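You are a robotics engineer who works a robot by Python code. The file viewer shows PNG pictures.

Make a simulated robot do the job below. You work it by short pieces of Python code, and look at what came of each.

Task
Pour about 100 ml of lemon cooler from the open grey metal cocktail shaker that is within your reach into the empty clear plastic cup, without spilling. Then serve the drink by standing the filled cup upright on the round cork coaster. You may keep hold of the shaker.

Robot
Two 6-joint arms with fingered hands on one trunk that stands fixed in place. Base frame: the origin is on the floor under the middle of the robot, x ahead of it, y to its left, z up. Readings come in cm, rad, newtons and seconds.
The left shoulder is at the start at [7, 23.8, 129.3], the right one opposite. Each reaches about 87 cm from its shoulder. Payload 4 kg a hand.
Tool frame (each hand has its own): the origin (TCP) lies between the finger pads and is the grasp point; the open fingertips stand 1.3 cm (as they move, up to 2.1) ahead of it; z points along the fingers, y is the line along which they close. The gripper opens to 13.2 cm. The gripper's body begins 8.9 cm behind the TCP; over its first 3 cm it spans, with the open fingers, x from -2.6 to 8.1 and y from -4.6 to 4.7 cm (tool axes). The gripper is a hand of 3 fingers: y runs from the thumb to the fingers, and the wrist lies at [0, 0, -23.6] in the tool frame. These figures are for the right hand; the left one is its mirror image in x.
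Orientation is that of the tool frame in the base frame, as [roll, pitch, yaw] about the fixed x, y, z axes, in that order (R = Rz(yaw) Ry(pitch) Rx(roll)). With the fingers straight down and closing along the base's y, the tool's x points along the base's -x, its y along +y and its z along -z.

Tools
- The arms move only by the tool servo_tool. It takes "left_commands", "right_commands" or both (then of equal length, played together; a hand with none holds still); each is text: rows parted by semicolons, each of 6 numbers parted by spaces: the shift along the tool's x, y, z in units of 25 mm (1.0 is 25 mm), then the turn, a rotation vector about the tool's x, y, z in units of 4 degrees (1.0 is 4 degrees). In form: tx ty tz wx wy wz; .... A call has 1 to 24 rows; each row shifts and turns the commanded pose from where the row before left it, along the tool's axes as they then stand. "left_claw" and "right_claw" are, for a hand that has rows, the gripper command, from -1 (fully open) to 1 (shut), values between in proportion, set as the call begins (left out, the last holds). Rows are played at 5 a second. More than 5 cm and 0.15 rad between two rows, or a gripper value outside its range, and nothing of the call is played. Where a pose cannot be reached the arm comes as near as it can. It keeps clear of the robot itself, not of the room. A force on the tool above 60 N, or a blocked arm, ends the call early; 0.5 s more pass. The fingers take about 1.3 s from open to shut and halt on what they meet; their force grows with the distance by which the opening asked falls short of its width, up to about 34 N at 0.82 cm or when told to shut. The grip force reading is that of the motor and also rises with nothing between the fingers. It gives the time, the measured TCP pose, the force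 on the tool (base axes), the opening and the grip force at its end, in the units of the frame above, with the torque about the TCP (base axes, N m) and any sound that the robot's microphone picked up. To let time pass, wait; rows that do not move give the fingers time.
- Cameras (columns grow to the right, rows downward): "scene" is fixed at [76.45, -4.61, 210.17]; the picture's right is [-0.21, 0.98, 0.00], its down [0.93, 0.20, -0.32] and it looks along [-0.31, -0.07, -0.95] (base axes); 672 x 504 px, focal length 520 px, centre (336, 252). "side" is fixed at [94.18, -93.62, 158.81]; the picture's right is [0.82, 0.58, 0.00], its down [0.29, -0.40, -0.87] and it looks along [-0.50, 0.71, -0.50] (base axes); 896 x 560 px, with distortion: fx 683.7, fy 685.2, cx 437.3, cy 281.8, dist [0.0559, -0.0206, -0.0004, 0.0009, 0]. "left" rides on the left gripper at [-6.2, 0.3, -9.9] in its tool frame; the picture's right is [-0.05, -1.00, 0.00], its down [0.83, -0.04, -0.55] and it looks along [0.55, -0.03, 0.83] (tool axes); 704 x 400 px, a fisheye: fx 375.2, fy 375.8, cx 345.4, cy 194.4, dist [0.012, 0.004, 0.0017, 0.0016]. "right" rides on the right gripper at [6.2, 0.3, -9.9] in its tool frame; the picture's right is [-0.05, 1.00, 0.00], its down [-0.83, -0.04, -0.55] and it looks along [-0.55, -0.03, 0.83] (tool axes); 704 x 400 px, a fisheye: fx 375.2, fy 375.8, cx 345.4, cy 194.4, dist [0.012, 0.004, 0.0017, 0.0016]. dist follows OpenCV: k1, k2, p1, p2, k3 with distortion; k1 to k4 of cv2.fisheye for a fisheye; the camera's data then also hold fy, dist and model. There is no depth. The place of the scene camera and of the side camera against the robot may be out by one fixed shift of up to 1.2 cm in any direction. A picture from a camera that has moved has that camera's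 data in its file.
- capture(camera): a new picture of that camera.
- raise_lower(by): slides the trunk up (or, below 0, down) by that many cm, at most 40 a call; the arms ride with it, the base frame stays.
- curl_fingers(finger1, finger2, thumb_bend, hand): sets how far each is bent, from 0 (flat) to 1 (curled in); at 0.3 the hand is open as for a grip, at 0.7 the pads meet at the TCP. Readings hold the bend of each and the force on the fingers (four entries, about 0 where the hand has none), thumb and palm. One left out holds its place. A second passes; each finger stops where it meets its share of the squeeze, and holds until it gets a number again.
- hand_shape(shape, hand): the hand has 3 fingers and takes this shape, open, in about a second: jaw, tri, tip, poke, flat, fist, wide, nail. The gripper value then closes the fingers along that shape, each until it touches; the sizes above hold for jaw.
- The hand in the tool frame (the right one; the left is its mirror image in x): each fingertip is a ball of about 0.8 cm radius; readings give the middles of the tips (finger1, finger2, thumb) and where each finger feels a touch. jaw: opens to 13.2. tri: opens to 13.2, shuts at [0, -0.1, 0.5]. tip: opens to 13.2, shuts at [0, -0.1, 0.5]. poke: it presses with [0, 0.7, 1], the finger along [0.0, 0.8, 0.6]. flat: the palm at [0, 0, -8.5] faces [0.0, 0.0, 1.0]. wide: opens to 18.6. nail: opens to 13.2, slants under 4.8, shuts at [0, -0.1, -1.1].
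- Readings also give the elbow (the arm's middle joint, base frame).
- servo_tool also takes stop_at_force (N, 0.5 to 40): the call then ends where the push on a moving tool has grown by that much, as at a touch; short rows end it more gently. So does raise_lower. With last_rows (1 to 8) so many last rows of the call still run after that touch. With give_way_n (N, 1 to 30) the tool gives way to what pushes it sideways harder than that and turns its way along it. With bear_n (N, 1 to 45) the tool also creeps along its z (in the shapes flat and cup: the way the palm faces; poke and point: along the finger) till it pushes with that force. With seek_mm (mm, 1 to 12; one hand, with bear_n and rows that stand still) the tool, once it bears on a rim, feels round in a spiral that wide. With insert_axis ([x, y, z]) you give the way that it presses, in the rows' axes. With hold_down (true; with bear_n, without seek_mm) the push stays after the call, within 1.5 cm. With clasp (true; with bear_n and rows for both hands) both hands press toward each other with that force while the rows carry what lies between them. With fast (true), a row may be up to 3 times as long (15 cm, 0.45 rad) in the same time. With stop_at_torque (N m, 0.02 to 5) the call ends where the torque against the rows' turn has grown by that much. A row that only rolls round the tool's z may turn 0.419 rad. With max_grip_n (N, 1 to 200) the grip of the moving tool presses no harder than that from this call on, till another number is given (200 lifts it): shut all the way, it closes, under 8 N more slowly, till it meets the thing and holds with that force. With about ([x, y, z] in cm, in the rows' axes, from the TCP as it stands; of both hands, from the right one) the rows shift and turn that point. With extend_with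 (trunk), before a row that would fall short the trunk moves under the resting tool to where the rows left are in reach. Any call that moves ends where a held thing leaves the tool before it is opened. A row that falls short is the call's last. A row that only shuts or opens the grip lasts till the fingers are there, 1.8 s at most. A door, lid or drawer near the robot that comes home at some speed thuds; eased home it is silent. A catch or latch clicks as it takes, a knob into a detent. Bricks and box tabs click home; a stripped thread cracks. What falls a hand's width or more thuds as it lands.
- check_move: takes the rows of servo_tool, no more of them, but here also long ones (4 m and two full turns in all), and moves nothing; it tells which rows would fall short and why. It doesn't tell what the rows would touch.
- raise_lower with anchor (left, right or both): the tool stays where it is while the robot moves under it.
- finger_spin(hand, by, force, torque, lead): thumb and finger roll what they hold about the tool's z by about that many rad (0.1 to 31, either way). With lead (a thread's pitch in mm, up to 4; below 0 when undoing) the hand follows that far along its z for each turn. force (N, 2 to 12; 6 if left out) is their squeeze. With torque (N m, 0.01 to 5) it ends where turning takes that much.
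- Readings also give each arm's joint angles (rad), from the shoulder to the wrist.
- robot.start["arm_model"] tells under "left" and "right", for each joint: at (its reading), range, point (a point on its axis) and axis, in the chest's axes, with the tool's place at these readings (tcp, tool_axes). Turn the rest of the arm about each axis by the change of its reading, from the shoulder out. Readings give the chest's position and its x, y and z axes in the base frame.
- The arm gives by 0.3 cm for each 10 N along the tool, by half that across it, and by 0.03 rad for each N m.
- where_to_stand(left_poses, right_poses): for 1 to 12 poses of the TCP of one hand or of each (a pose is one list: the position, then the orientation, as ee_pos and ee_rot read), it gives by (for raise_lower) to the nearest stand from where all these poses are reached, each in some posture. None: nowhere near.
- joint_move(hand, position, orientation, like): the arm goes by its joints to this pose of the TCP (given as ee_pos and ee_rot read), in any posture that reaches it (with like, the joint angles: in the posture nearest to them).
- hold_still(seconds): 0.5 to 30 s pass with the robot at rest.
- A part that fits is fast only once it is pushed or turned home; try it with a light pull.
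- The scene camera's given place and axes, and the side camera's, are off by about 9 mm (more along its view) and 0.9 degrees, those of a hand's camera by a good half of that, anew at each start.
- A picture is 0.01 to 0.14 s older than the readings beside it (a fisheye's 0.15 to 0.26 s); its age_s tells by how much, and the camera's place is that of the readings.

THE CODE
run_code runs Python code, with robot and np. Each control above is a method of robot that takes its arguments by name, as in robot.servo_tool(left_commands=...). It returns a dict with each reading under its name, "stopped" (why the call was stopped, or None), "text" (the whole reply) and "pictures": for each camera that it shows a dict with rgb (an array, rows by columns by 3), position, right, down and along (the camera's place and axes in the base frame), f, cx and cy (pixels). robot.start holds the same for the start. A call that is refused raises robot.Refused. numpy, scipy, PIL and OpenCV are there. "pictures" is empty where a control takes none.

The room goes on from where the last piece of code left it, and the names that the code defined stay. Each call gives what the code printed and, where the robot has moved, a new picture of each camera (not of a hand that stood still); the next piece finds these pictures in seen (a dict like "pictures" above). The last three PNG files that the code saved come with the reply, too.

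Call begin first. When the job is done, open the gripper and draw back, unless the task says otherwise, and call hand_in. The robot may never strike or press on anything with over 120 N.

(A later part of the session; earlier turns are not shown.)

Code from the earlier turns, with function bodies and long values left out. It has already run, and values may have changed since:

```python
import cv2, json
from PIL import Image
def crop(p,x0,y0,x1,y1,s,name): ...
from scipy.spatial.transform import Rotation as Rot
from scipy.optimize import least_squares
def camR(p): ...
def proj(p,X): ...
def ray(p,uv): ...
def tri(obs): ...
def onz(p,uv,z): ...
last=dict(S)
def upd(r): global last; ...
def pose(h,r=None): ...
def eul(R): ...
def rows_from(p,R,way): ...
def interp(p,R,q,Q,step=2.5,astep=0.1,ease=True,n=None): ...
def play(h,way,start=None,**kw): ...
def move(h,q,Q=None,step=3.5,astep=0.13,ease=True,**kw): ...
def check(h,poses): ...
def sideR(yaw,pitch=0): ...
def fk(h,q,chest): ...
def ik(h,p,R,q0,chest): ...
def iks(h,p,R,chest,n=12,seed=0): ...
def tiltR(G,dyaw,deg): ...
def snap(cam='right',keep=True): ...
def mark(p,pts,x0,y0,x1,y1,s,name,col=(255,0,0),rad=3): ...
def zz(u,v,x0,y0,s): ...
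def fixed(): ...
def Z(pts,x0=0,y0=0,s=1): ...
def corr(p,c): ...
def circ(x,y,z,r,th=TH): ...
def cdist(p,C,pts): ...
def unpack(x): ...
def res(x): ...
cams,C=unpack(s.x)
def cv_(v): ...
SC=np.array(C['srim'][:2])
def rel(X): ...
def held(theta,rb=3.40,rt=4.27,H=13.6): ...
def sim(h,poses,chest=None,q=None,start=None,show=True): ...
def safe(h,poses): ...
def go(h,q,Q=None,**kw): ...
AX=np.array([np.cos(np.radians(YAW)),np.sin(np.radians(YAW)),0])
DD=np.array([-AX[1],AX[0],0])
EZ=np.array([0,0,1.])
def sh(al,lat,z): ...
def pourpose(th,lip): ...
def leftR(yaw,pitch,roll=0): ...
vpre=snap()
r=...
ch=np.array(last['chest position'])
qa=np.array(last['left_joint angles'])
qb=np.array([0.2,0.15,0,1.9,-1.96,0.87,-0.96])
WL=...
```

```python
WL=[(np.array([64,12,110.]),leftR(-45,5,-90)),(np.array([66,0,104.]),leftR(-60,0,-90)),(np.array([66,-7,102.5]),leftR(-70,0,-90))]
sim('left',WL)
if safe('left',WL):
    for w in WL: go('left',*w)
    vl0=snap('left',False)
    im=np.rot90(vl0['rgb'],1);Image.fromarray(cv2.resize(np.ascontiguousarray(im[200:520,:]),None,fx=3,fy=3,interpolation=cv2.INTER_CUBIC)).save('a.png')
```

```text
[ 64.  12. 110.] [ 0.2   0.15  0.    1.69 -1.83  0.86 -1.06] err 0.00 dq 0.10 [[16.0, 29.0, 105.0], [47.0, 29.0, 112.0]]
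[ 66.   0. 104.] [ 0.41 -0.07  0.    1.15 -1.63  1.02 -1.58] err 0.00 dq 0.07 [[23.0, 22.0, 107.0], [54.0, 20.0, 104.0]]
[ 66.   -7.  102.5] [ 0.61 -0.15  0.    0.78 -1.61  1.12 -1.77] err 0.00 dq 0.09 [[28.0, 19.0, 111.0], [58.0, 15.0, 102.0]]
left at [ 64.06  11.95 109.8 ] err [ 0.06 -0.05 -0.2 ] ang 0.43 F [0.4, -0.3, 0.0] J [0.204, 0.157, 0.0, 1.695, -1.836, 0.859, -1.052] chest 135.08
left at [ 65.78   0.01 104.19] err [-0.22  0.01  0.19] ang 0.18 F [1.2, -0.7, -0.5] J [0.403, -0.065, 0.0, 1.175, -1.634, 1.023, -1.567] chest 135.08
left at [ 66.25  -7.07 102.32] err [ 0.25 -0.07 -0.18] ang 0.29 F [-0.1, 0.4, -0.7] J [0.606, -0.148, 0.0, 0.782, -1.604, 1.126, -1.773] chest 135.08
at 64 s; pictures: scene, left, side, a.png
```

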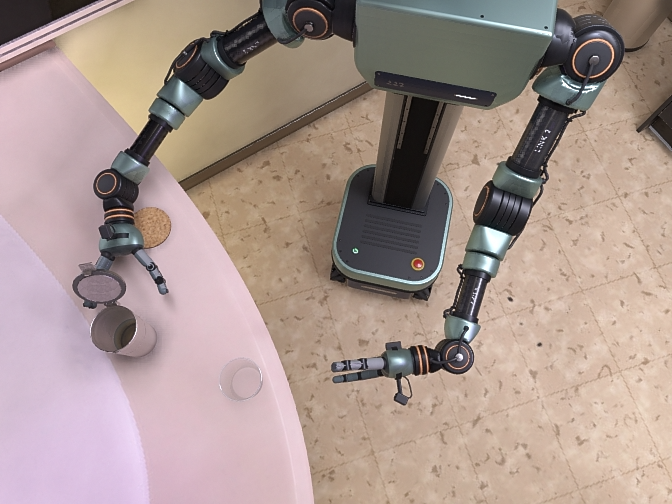

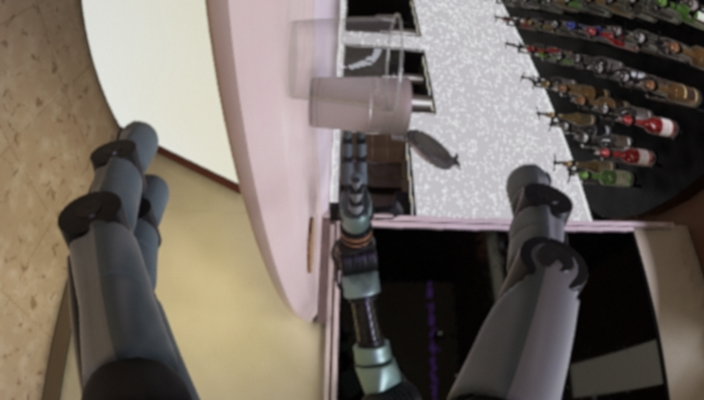

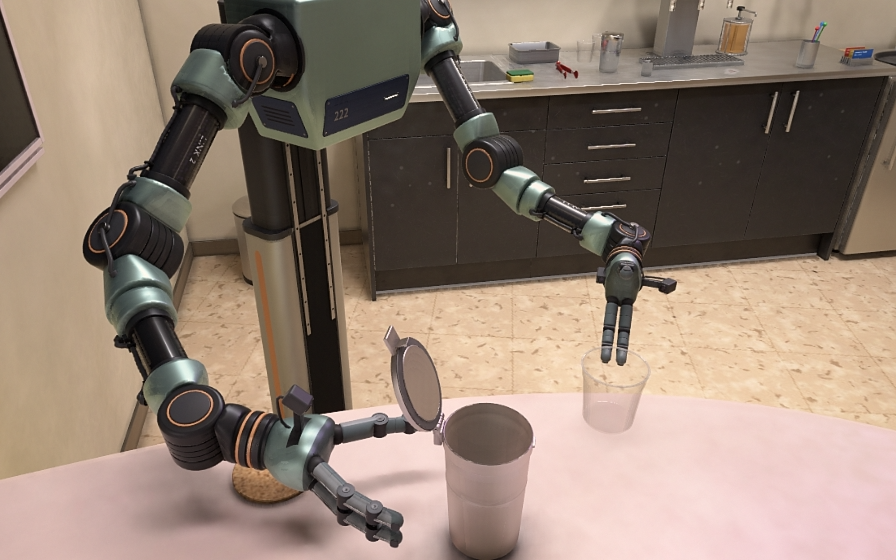

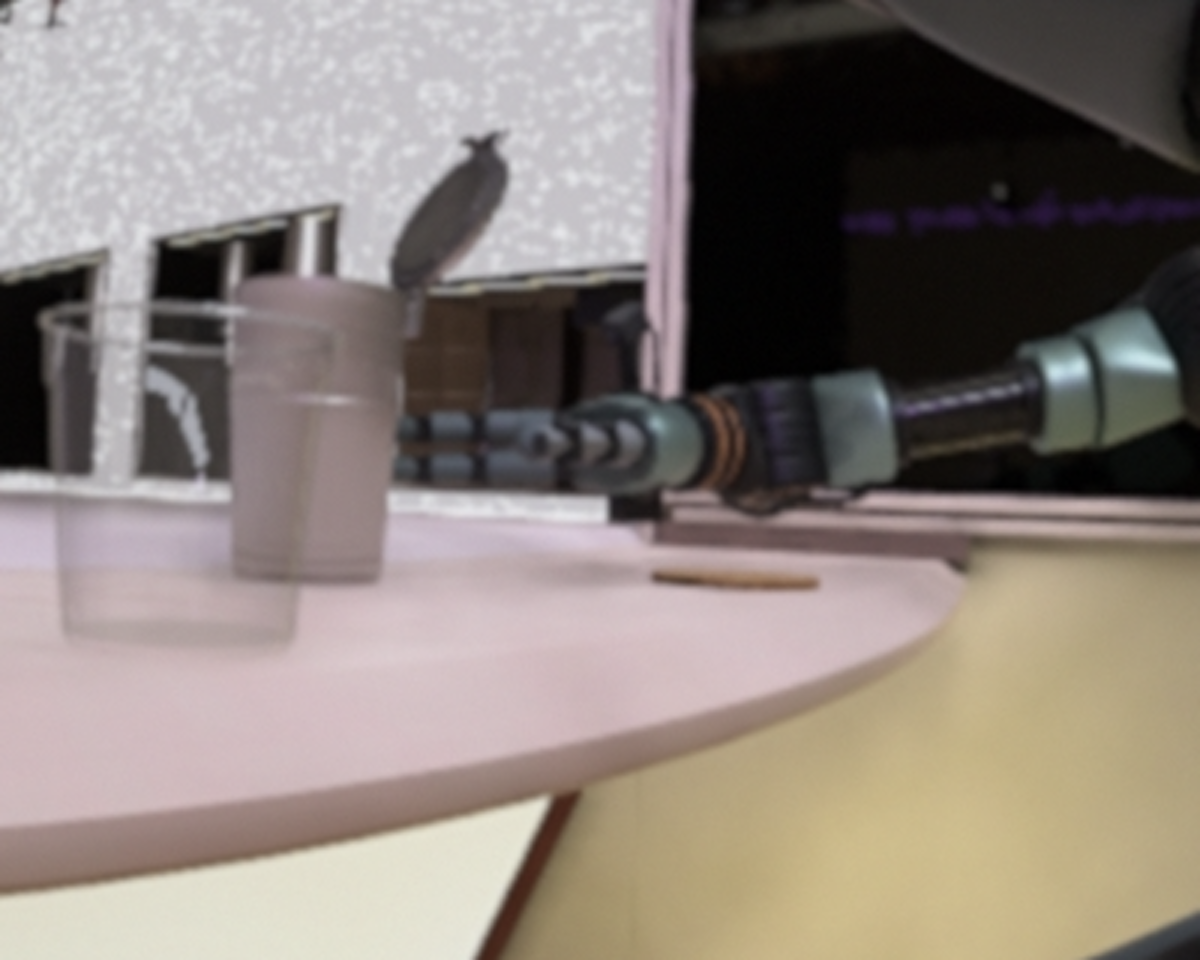

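```python
for tgt in [([68,-7.5,105.],leftR(-60,0,-90)),([68,-6,105.],leftR(-60,0,-90)),([68,-5,105.],leftR(-60,0,-90))]:
    if safe('left',[tgt]): go('left',*tgt);break
for i in range(3):
    r=upd(robot.hold_still(seconds=8));print(r['right_force'],r['right_wrist_torque'])
print(r['text'][:1200])
vp=corr(vpre,cams['right'])
pts=list(circ(*C['sbot'],np.linspace(0,6.28,30)))+list(circ(*SC,106.4,3.97,np.linspace(0,6.28,30)))
mark(vp,pts,200,0,500,260,3,'a.png',rad=2)
go('right',sh(.7,0,105.0),sideR(24,4),step=1.5,stop_at_force=4)
```

```text
left at [ 67.65  -7.3  104.96] err [-0.35  0.2  -0.04] ang 0.77 F [-0.3, -0.2, 0.5] J [0.492, -0.208, 0.0, 1.044, -1.742, 0.949, -1.593] chest 135.34
[0.0, 0.6, -0.1] [0.02, 0.0, -0.01]
[-0.6, -0.5, -0.4] [-0.01, 0.03, 0.01]
[0.6, 0.2, 0.4] [0.02, -0.02, 0.0]
time: 88.6
left_ee_pos: [67.64, -7.32, 104.96]
left_ee_rot: [-1.577, -0.008, -2.616]
left_force: [0.0, 0.2, -1.0]
left_mean force: [-0.02, -0.05, -0.03]
left_wrist_torque: [0.01, -0.01, 0.0]
left_opening: 13.21
left_grasp_force: 0.1
left_shape: jaw
left_bend: [0.3, 0.3, 0.3]
left_finger forces: [0.0, 0.1, 0.0, 0.0, 0.1, 0.0]
left_fingertips: [[-1.21, 7.41, 0.49], [1.24, 7.41, 0.4], [0.01, -7.55, 0.34]]
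left_joint angles: [0.487, -0.213, 0.0, 1.052, -1.749, 0.941, -1.59]
left_elbow: [24.09, 17.02, 109.37]
right_ee_pos: [61.25, -52.45, 105.25]
right_ee_rot: [-3.111, -1.493, 0.382]
right_force: [0.6, 0.2, 0.4]
right_mean force: [-0.03, 0.05, -0.06]
right_wrist_torque: [0.02, -0.02, 0.0]
right_opening: 13.21
right_grasp_force: 0.1
right_shape: jaw
right_bend: [0.3, 0.3, 0.3]
right_finger forces: [0.0, 0.1, 0.0, 0.1, 0.0, 0.0]
right_fingertips: [[1.2, 7.39, 0.52], [-1.2, 7.51, 0.44], [0.06, -7.56, 0.31]]
right_joint angles: [0.082, 0.892, 0.0, 1.11, 2.59, -0.775, -0.22]
right_elbow: [11.51, -48.55, 115.53]
trunk travel left (down, up): [-79.9, 14.1]
chest position: [0.28, -0.26, 135.34]
chest axes: [[1.0, 0.0, -0.0025], [0.0, 1.0, 0.0015], [0.0025, -0.0015, 1.0]]
right at [ 69.33 -49.06 105.  ] err [0.12 0.01 0.  ] ang 0.42 F [-0.6, 0.4, -0.3] J [0.435, 0.681, 0.0, 0.846, 2.239, -0.853, -0.15] chest 135.34
at 93 s; pictures: scene, right, left, side, a.png
```

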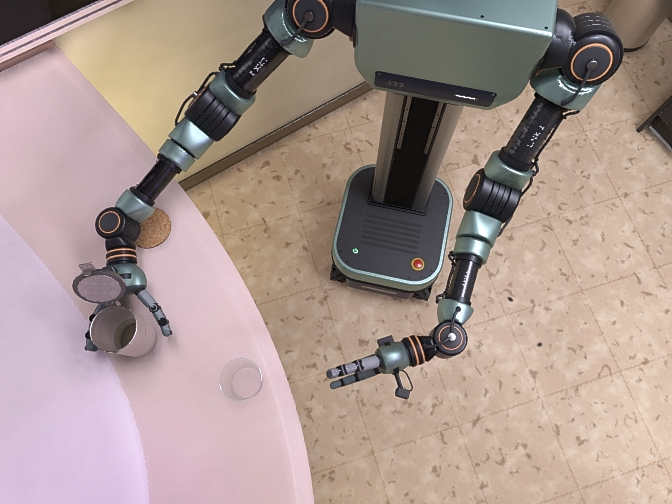

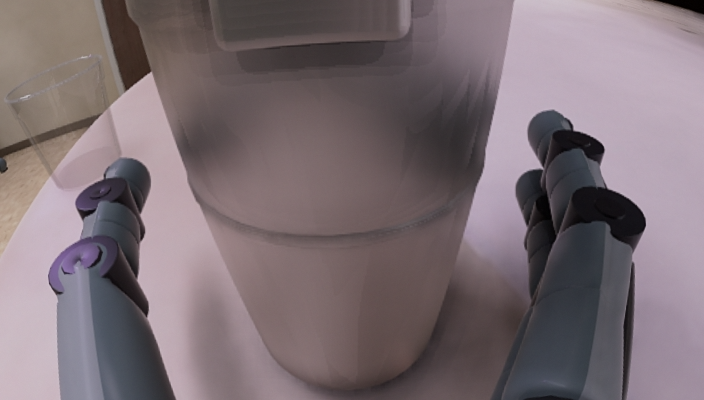

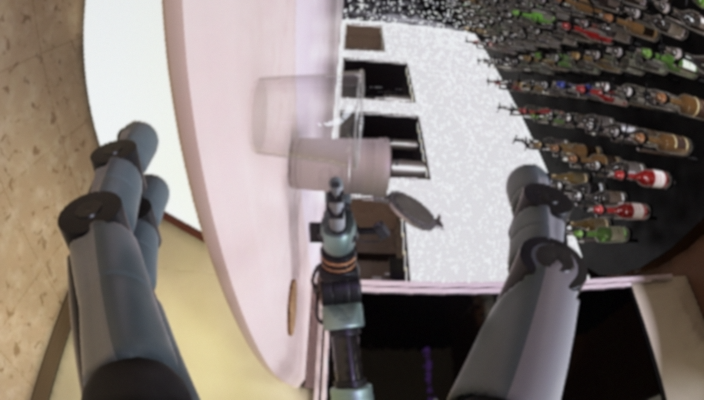

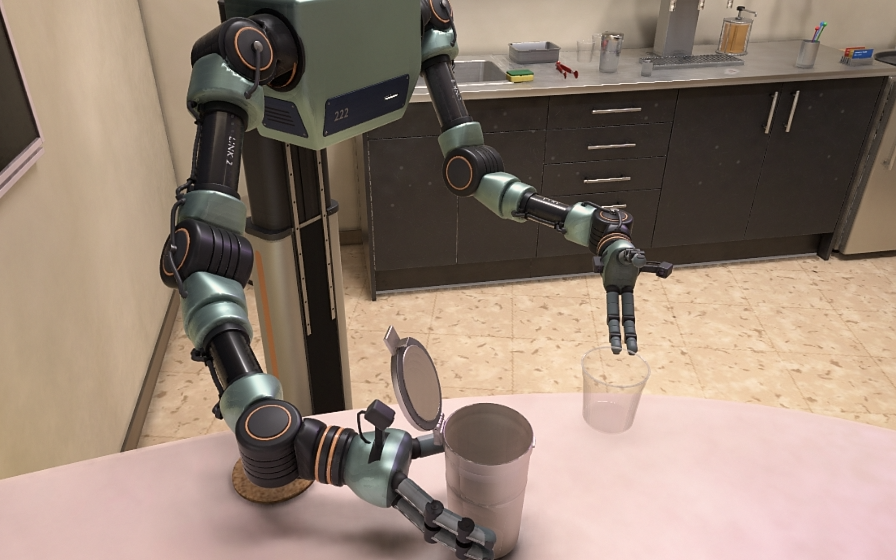

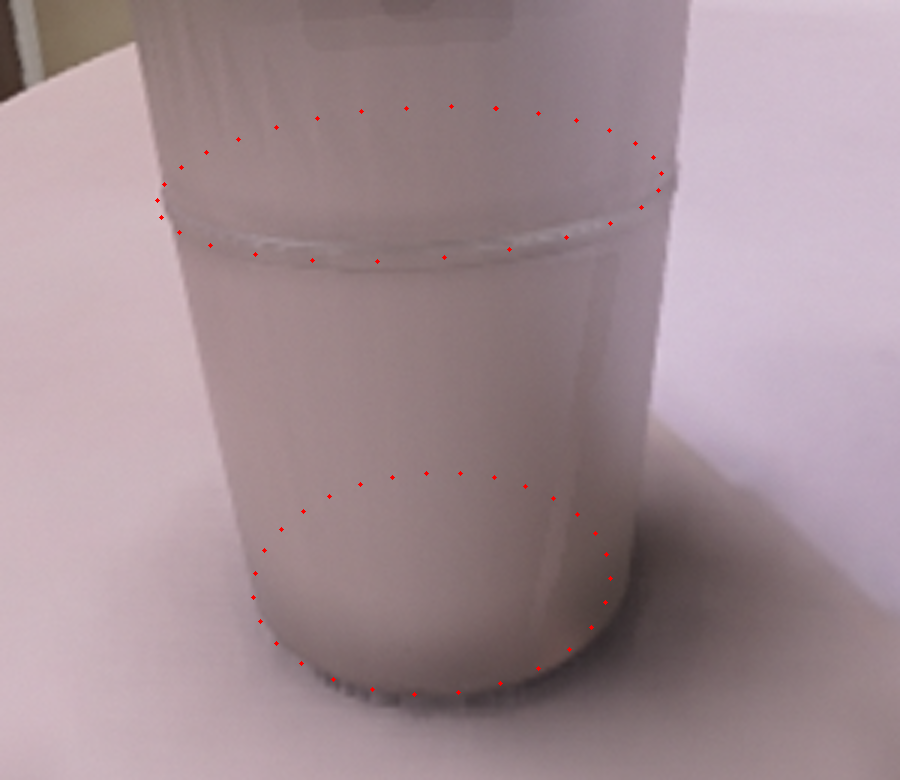

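```python
Z0='0 0 0 0 0 0'
def grip(h,c,n=3,**kw):
    r=upd(robot.servo_tool(**{h+'_commands':'; '.join([Z0]*n),h+'_claw':c},**kw))
    print({k:r[k] for k in r if k.startswith(h) and any(s in k for s in ('pos','opening','force','tips','touch','bend','torque'))});return r
grip('right',-0.45)
grip('right',1,8,max_grip_n=6)
r=grip('right',1,5,max_grip_n=30)
print(r['text'])
```

```text
{'right_ee_pos': [69.31, -49.09, 105.0], 'right_force': [-0.4, 0.0, 0.7], 'right_mean force': [0.0, -0.08, -0.16], 'right_wrist_torque': [0.0, 0.0, -0.02], 'right_opening': 9.49, 'right_grasp_force': 0.0, 'right_bend': [0.41, 0.41, 0.42], 'right_finger forces': [0.0, 0.1, 0.0, 0.1, 0.0, 0.0], 'right_fingertips': [[1.2, 5.52, 0.63], [-1.17, 5.58, 0.67], [-0.11, -5.57, 0.39]]}
{'right_ee_pos': [69.32, -49.09, 105.0], 'right_force': [0.9, 0.0, 0.1], 'right_mean force': [0.27, -0.06, 0.01], 'right_wrist_torque': [-0.01, 0.02, 0.0], 'right_opening': 7.36, 'right_grasp_force': 6.2, 'right_bend': [0.48, 0.48, 0.48], 'right_finger forces': [2.4, 3.2, 0.0, 0.0, 5.1, 0.0], 'right_fingertips': [[1.17, 4.5, 0.61], [-1.22, 4.39, 0.48], [0.04, -4.46, 0.41]], 'right_touch': [[1.13, 4.0, 0.37], [-1.02, 3.79, 0.37], [0.02, -3.92, -0.42]]}
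{'right_ee_pos': [69.33, -49.02, 104.99], 'right_force': [0.3, 1.3, 0.1], 'right_mean force': [0.66, 0.83, 0.05], 'right_wrist_torque': [0.03, 0.03, -0.03], 'right_opening': 6.83, 'right_grasp_force': 29.8, 'right_bend': [0.48, 0.49, 0.49], 'right_finger forces': [15.4, 15.8, 0.1, 0.0, 31.7, 0.1], 'right_fingertips': [[1.17, 4.4, 0.54], [-1.25, 4.25, 0.47], [0.0, -4.2, 0.3]], 'right_touch': [[1.17, 3.87, 0.35], [-1.15, 3.97, 0.43], [-0.01, -3.77, -0.33]]}
time: 98.5
left_ee_pos: [67.66, -7.25, 105.0]
left_ee_rot: [-1.577, -0.008, -2.616]
left_force: [0.4, 0.3, 0.8]
left_mean force: [0.18, 0.04, 0.31]
left_wrist_torque: [0.02, 0.0, -0.01]
left_opening: 13.21
left_grasp_force: 0.1
left_shape: jaw
left_bend: [0.3, 0.3, 0.3]
left_finger forces: [0.0, 0.0, 0.0, 0.0, 0.1, 0.0]
left_fingertips: [[-1.21, 7.41, 0.49], [1.24, 7.41, 0.4], [0.01, -7.55, 0.34]]
left_joint angles: [0.485, -0.213, 0.0, 1.058, -1.751, 0.942, -1.587]
left_elbow: [24.05, 17.14, 108.89]
right_ee_pos: [69.33, -49.02, 104.99]
right_ee_rot: [-3.109, -1.508, 0.386]
right_force: [0.3, 1.3, 0.1]
right_mean force: [0.66, 0.83, 0.05]
right_wrist_torque: [0.03, 0.03, -0.03]
right_opening: 6.83
right_grasp_force: 29.8
right_shape: jaw
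right_bend: [0.48, 0.49, 0.49]
right_finger forces: [15.4, 15.8, 0.1, 0.0, 31.7, 0.1]
right_fingertips: [[1.17, 4.4, 0.54], [-1.25, 4.25, 0.47], [0.0, -4.2, 0.3]]
right_touch: [[1.17, 3.87, 0.35], [-1.15, 3.97, 0.43], [-0.01, -3.77, -0.33]]
right_joint angles: [0.433, 0.681, 0.0, 0.848, 2.239, -0.852, -0.148]
right_elbow: [20.06, -44.14, 113.83]
right joints allow a turn about the tool's z of: [3.142, -2.793]
trunk travel left (down, up): [-79.9, 14.1]
chest position: [0.34, -0.2, 135.34]
chest axes: [[1.0, 0.0001, -0.0029], [-0.0001, 1.0, 0.0011], [0.0029, -0.0011, 1.0]]
at 99 s; pictures: scene, right, side
```

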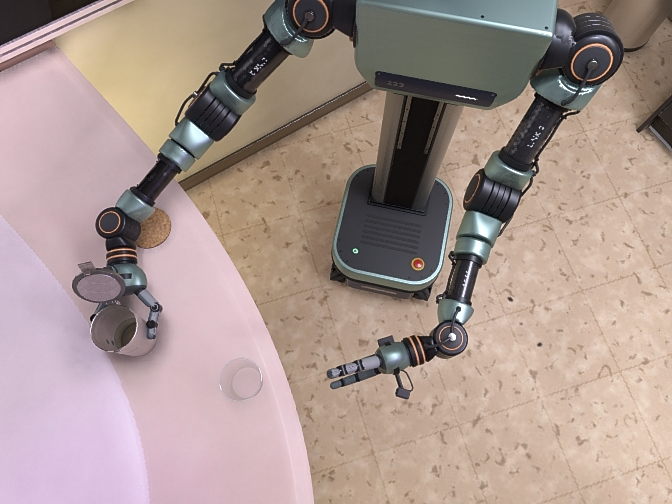

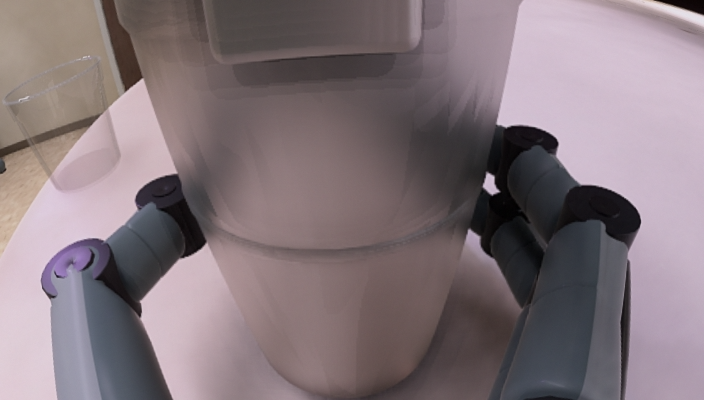

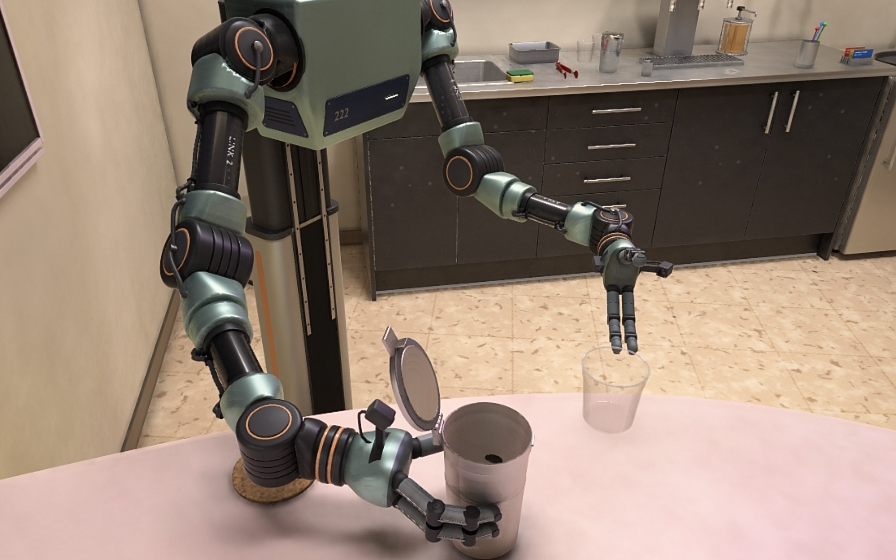

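```python
PG,RG=pose('right');vgrip=seen['right']
go('right',PG+4*EZ,RG,step=.8)
def weigh(t=20,h='right'):
    r=upd(robot.hold_still(seconds=t));print('mean F',r[h+'_mean force'],'T',r[h+'_wrist_torque'],'open',r[h+'_opening'],'t',r['time'],r.get('sound'));return -r[h+'_mean force'][2]
robot.hold_still(seconds=1)
w0=[weigh(25),weigh(25)]
a,b=fixed()
def cc(p,cam): return corr(p,cams[cam])
p,R=pose('right')
def held_pts():
    p,R=pose('right');T=lambda X:(X-PG)@RG@R.T+p
    th=np.linspace(0,2*np.pi,24,endpoint=False)
    return np.r_[T(circ(*SCH,112.15,4.33,th)),T(circ(*SCH,98.4,3.5,th))]
SCH=SC-0.2*AX
mark(cc(b,'side'),held_pts(),360,270,620,560,3,'a.png',rad=2);mark(cc(a,'scene'),held_pts(),40,240,200,400,5,'b.png',rad=2)
```

```text
right at [ 69.16 -49.2  108.91] err [-0.17 -0.18 -0.08] ang 0.09 F [-0.2, 0.7, -4.2] J [0.386, 0.742, 0.0, 1.009, 2.21, -0.785, -0.005] chest 135.17
mean F [0.01, -0.01, -4.09] T [0.08, -0.07, 0.01] open 6.6 t 126.5 None
mean F [0.02, 0.02, -4.08] T [0.04, -0.06, -0.01] open 6.6 t 151.5 None
Traceback (most recent call last):
  File "code25", line 15, in <module>
    SCH=SC-0.2*AX
        ~~^~~~~~~
ValueError: operands could not be broadcast together with shapes (2,) (3,)
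at 152 s; pictures: scene, right, side
```

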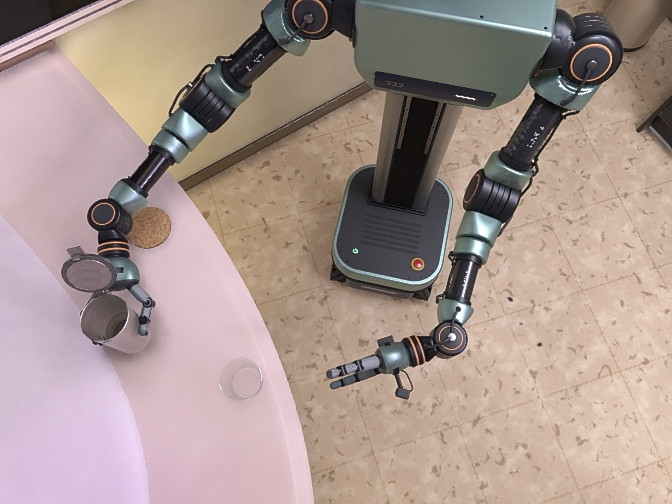

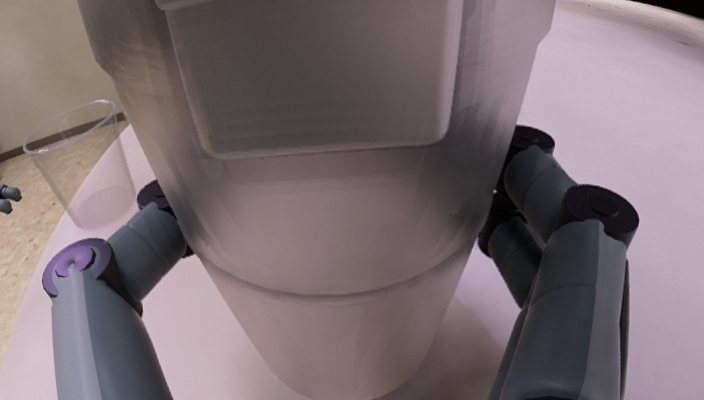

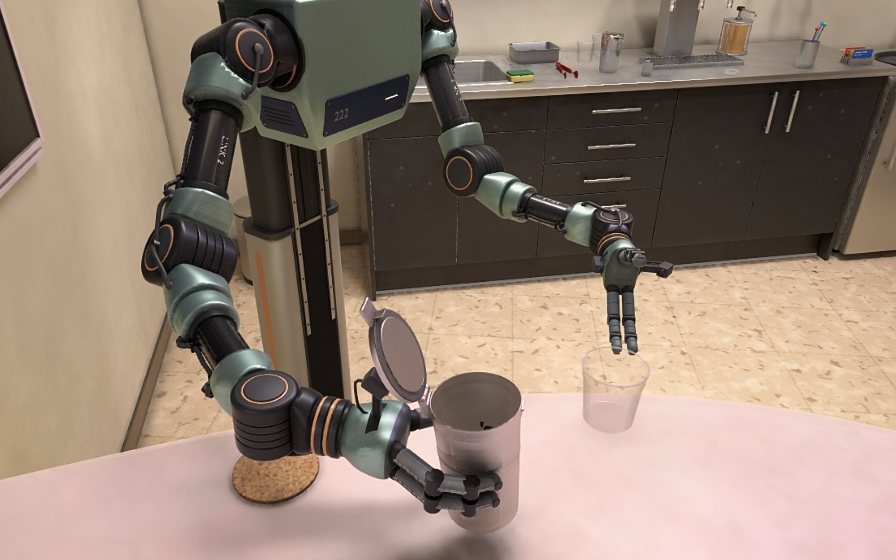

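```python
v1=snap('right',False);r=upd(robot.hold_still(seconds=10));v2=snap('right',False)
print({k:r[k] for k in r if k.startswith('right')})
print('diff',np.abs(cv2.GaussianBlur(v1['rgb'],(0,0),1.5).astype(float)-cv2.GaussianBlur(v2['rgb'],(0,0),1.5)).max())
g=lambda v:cv2.cvtColor(v['rgb'],cv2.COLOR_RGB2GRAY).astype(np.float32)
print('shift',cv2.phaseCorrelate(g(v1)[100:330,170:480],g(v2)[100:330,170:480]))
vl=snap('left',False)
def upr(p,x0,x1,y0,y1,s,name,pts=(),rad=2):
    im=mark(p,pts,x0,y0,x1,y1,s,None,rad=rad);Image.fromarray(np.ascontiguousarray(np.rot90(im,1))).save(name)
a,b=fixed()
crop(b,340,280,580,550,4,'a.png');crop(a,45,235,175,365,7,'b.png');upr(vl,230,490,60,300,4,'c.png')
```

```text
{'right_ee_pos': [69.16, -49.18, 108.89], 'right_ee_rot': [-3.1, -1.509, 0.377], 'right_force': [-0.3, 0.1, -3.7], 'right_mean force': [0.03, 0.01, -4.08], 'right_wrist_torque': [0.03, -0.06, -0.03], 'right_opening': 6.6, 'right_grasp_force': 29.6, 'right_shape': 'jaw', 'right_bend': [0.49, 0.5, 0.49], 'right_finger forces': [13.5, 16.3, 0.0, 0.0, 30.0, 0.0], 'right_fingertips': [[1.22, 4.21, 0.55], [-1.06, 4.16, 0.53], [-0.04, -4.22, 0.35]], 'right_touch': [[1.2, 3.83, 0.39], [-1.12, 3.76, 0.28], [-0.07, -3.74, 0.16]], 'right_joint angles': [0.386, 0.742, 0.0, 1.007, 2.211, -0.785, -0.007], 'right_elbow': [18.55, -45.46, 114.29]}
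diff 17.0
shift ((-0.009907787969780202, 0.007452412073220671), 1.000701104402542)
at 164 s; pictures: scene, side, a.png, b.png, c.png
```

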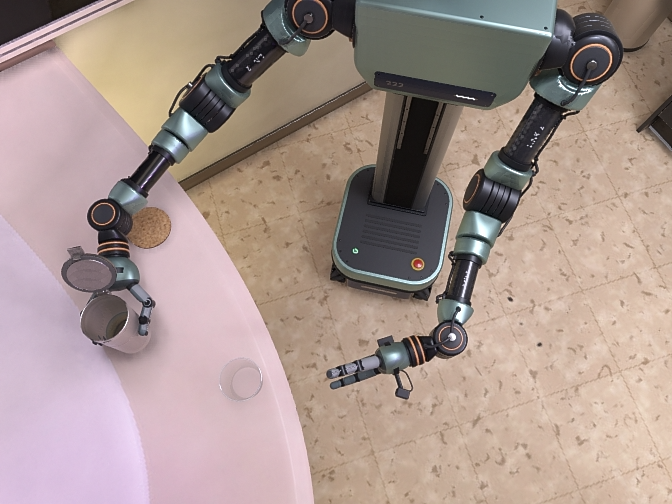

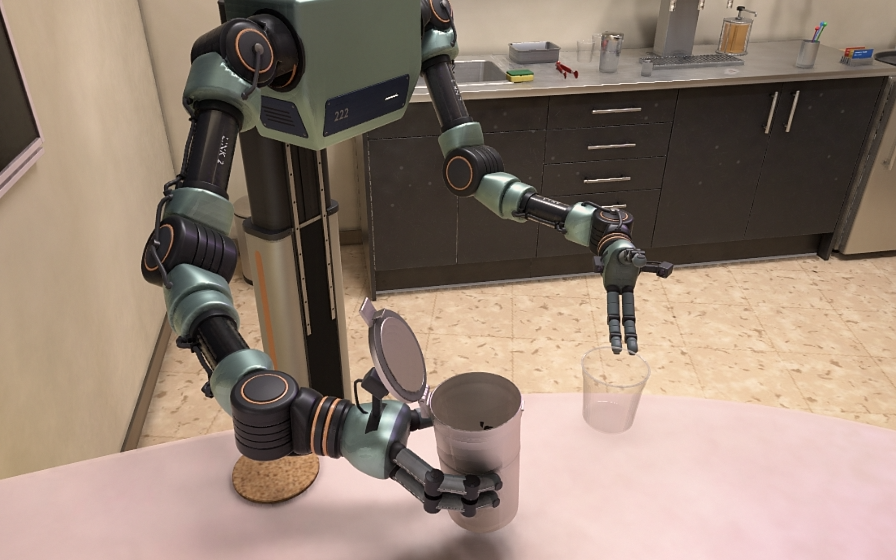

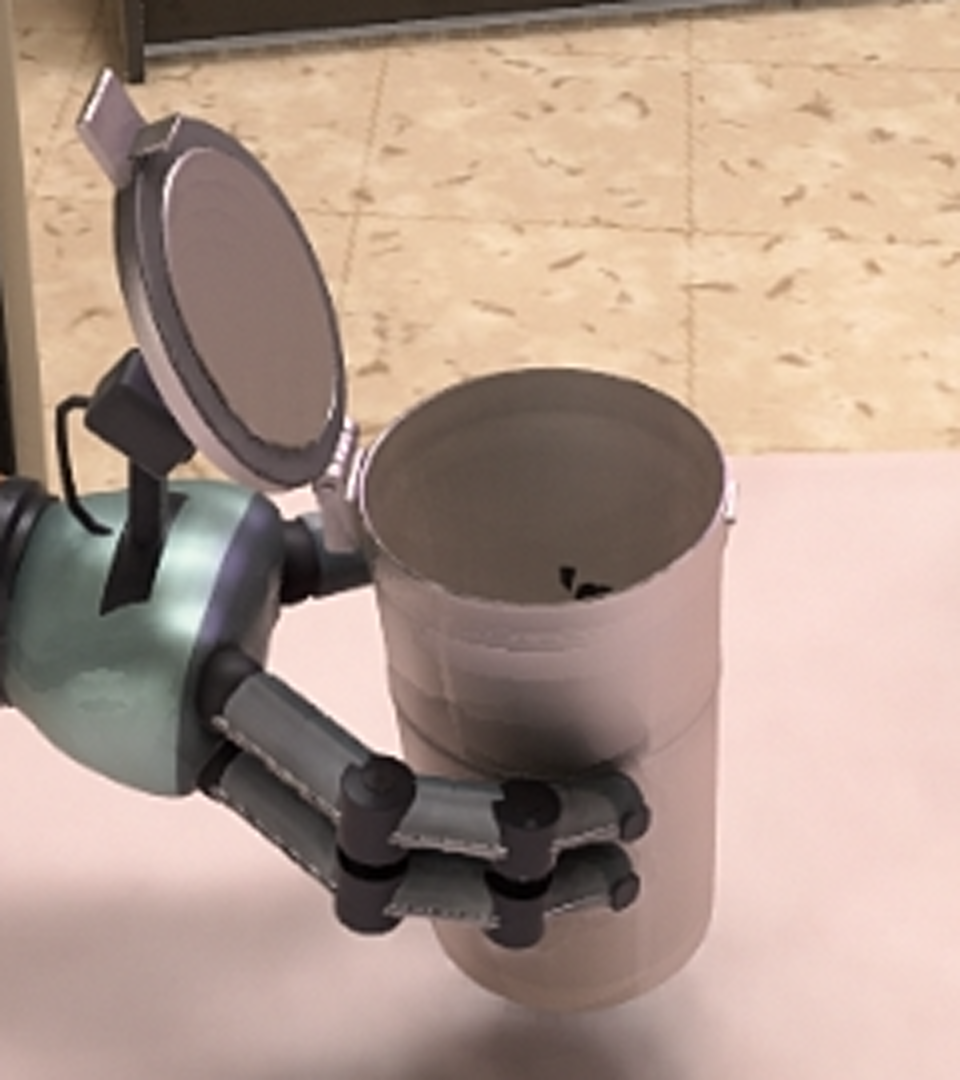

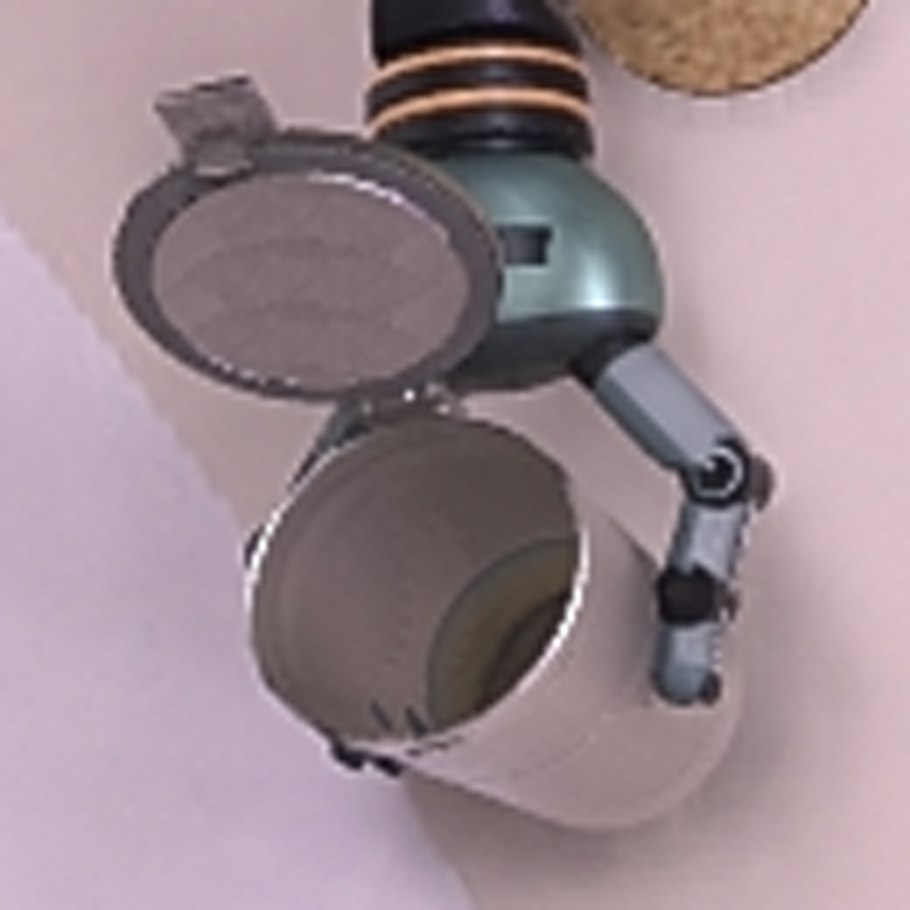

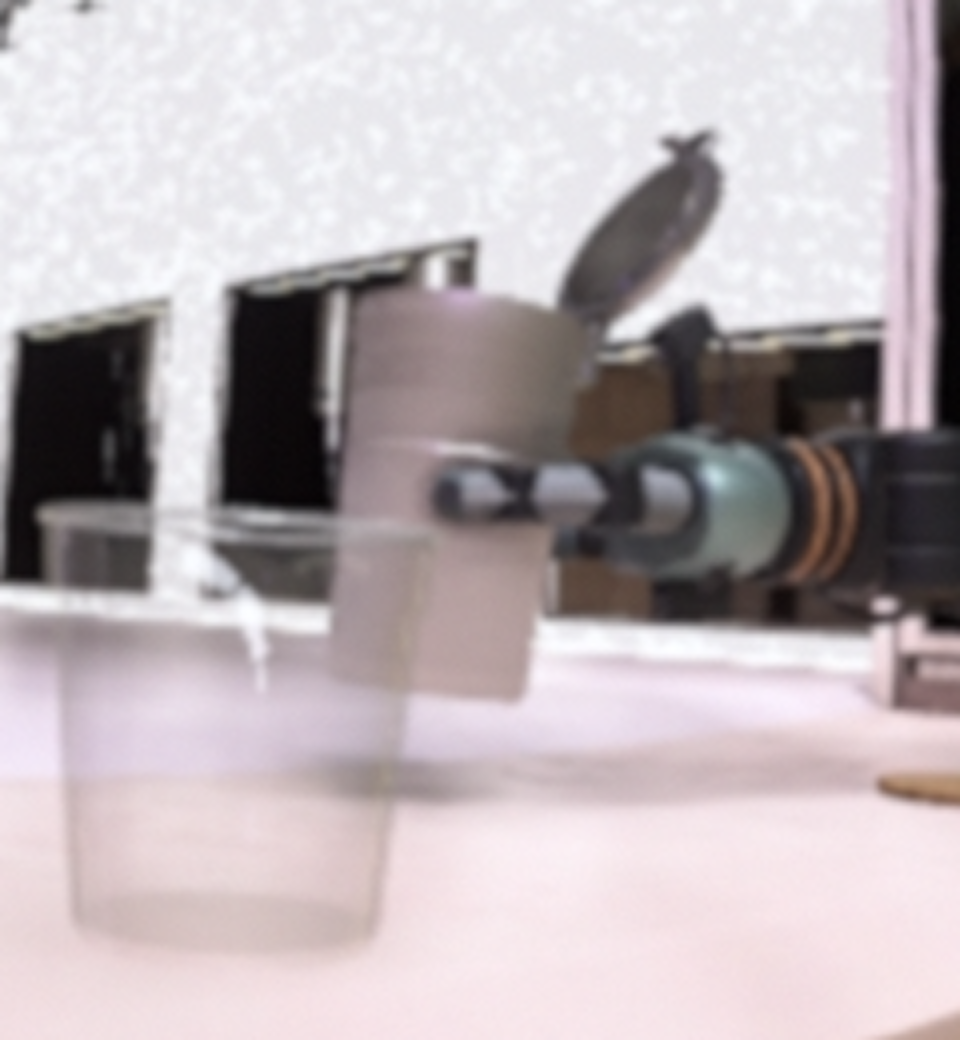

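```python
def cdist3(p,X,pts):
    uv=proj(p,X);out=[]
    for q in pts:
        i=np.argmin(((uv[:-1]-q)**2).sum(1));t=uv[i+1]-uv[i];t/=np.linalg.norm(t)
        d=q-uv[i];out.append(d[0]*t[1]-d[1]*t[0])
    return out
O0=np.r_[SC,105.]
tabA,_=tri([(cv_(4),zz(843,785,200,60,3)),(cv_('sd'),zz(95,118,360,310,4)),(cv_('sc'),zz(114,299,50,190,4))])
tabB,e=tri([(cv_('sd'),zz(125,61,360,310,4)),(cv_('sc'),zz(166,288,50,190,4))]);print(tabA,tabB,e)
sdc,scc=cc(b,'side'),cc(a,'scene')
def res2(x):
    T=lambda X:(np.atleast_2d(X)-O0)@Rot.from_rotvec(x[3:]).as_matrix().T+O0+x[:3]
    rim=T(circ(*C['srim']));bot=T(circ(*C['sbot']))
    r=cdist3(sdc,rim,np.array(Z([(362,490),(555,367),(727,478),(540,604)],340,280,4)))
    r+=cdist3(scc,rim,np.array(Z([(247,605),(430,415),(587,548),(385,745)],45,235,7)))
    r+=cdist3(sdc,bot,np.array(Z([(575,1010),(690,960),(470,980)],340,280,4)))
    r+=cdist3(scc,bot,np.array(Z([(610,829),(735,725)],45,235,7)))
    r+=list((proj(sdc,T(tabA))[0]-zz(78,122,340,280,4))-(proj(sdc,tabA)[0]-zz(95,118,360,310,4)))
    r+=list((proj(sdc,T(tabB))[0]-zz(108,68,340,280,4))-(proj(sdc,tabB)[0]-zz(125,61,360,310,4)))
    r+=list((proj(scc,T(tabA))[0]-zz(155,96,45,235,7))-(proj(scc,tabA)[0]-zz(114,299,50,190,4)))
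    r+=list((proj(scc,T(tabB))[0]-zz(247,73,45,235,7))-(proj(scc,tabB)[0]-zz(166,288,50,190,4)))
    return np.array(r)
s2=least_squares(res2,[0,0,4,0,0,0],x_scale=[1,1,1,.05,.05,.05],diff_step=None)
print(s2.x[:3],np.degrees(s2.x[3:]),s2.fun.round(1))
p,R=pose('right')
Rs=Rot.from_rotvec(s2.x[3:]).as_matrix()
# shaker frame: origin at rim centre, axes AX, DD, up
S_R=Rs@np.c_[AX,DD,EZ];S_p=Rs@(np.r_[SC,112.15]-O0)+O0+s2.x[:3]
HR=R.T@S_R;Hp=R.T@(S_p-p)
print('rim centre in tool',Hp,'axis',HR[:,2],'tilt',np.degrees(np.arccos(S_R[2,2])))
def shaker_pose():
    p,R=pose('right');return p+R@Hp,R@HR
def held_pts(n=24):
    sp,sR=shaker_pose();th=np.linspace(0,2*np.pi,n,endpoint=False)
    return np.r_[circ(0,0,0,4.33,th),circ(0,0,-13.75,3.5,th),circ(0,0,-5.75,4.0,th)]@sR.T+sp
mark(sdc,held_pts(),340,280,580,550,4,'a.png',rad=2);mark(cc(v2,'right'),held_pts(48),0,0,704,400,1.5,'b.png',rad=2)
thc=np.linspace(0,2*np.pi,24,endpoint=False)
cup_pts=np.r_[circ(*C['crim'],thc),circ(*C['cbot'],thc)]
upr(vl,230,490,60,300,4,'c.png',np.r_[held_pts(),cup_pts])
```

```text
[ 60.29  -54.361 122.568] [ 59.379 -52.28  122.672] [array([ 0.1, -0. ]), array([-0. , -0.1])]
[-0.65  -0.406  3.828] [ 0.979 -4.234  2.822] [ 0.  -0.7  0.6 -0.1  0.1 -0.3  0.1 -0.2  0.2 -0.6 -0.9 -0.7 -0.9  0.   0.1 -0.3  0.1  0.1  0.1  0.3 -0. ]
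rim centre in tool [ 6.937 -0.085 -2.332] axis [ 0.991 -0.015 -0.136] tilt 4.3454586047232056
at 164 s; pictures: a.png, b.png, c.png
```

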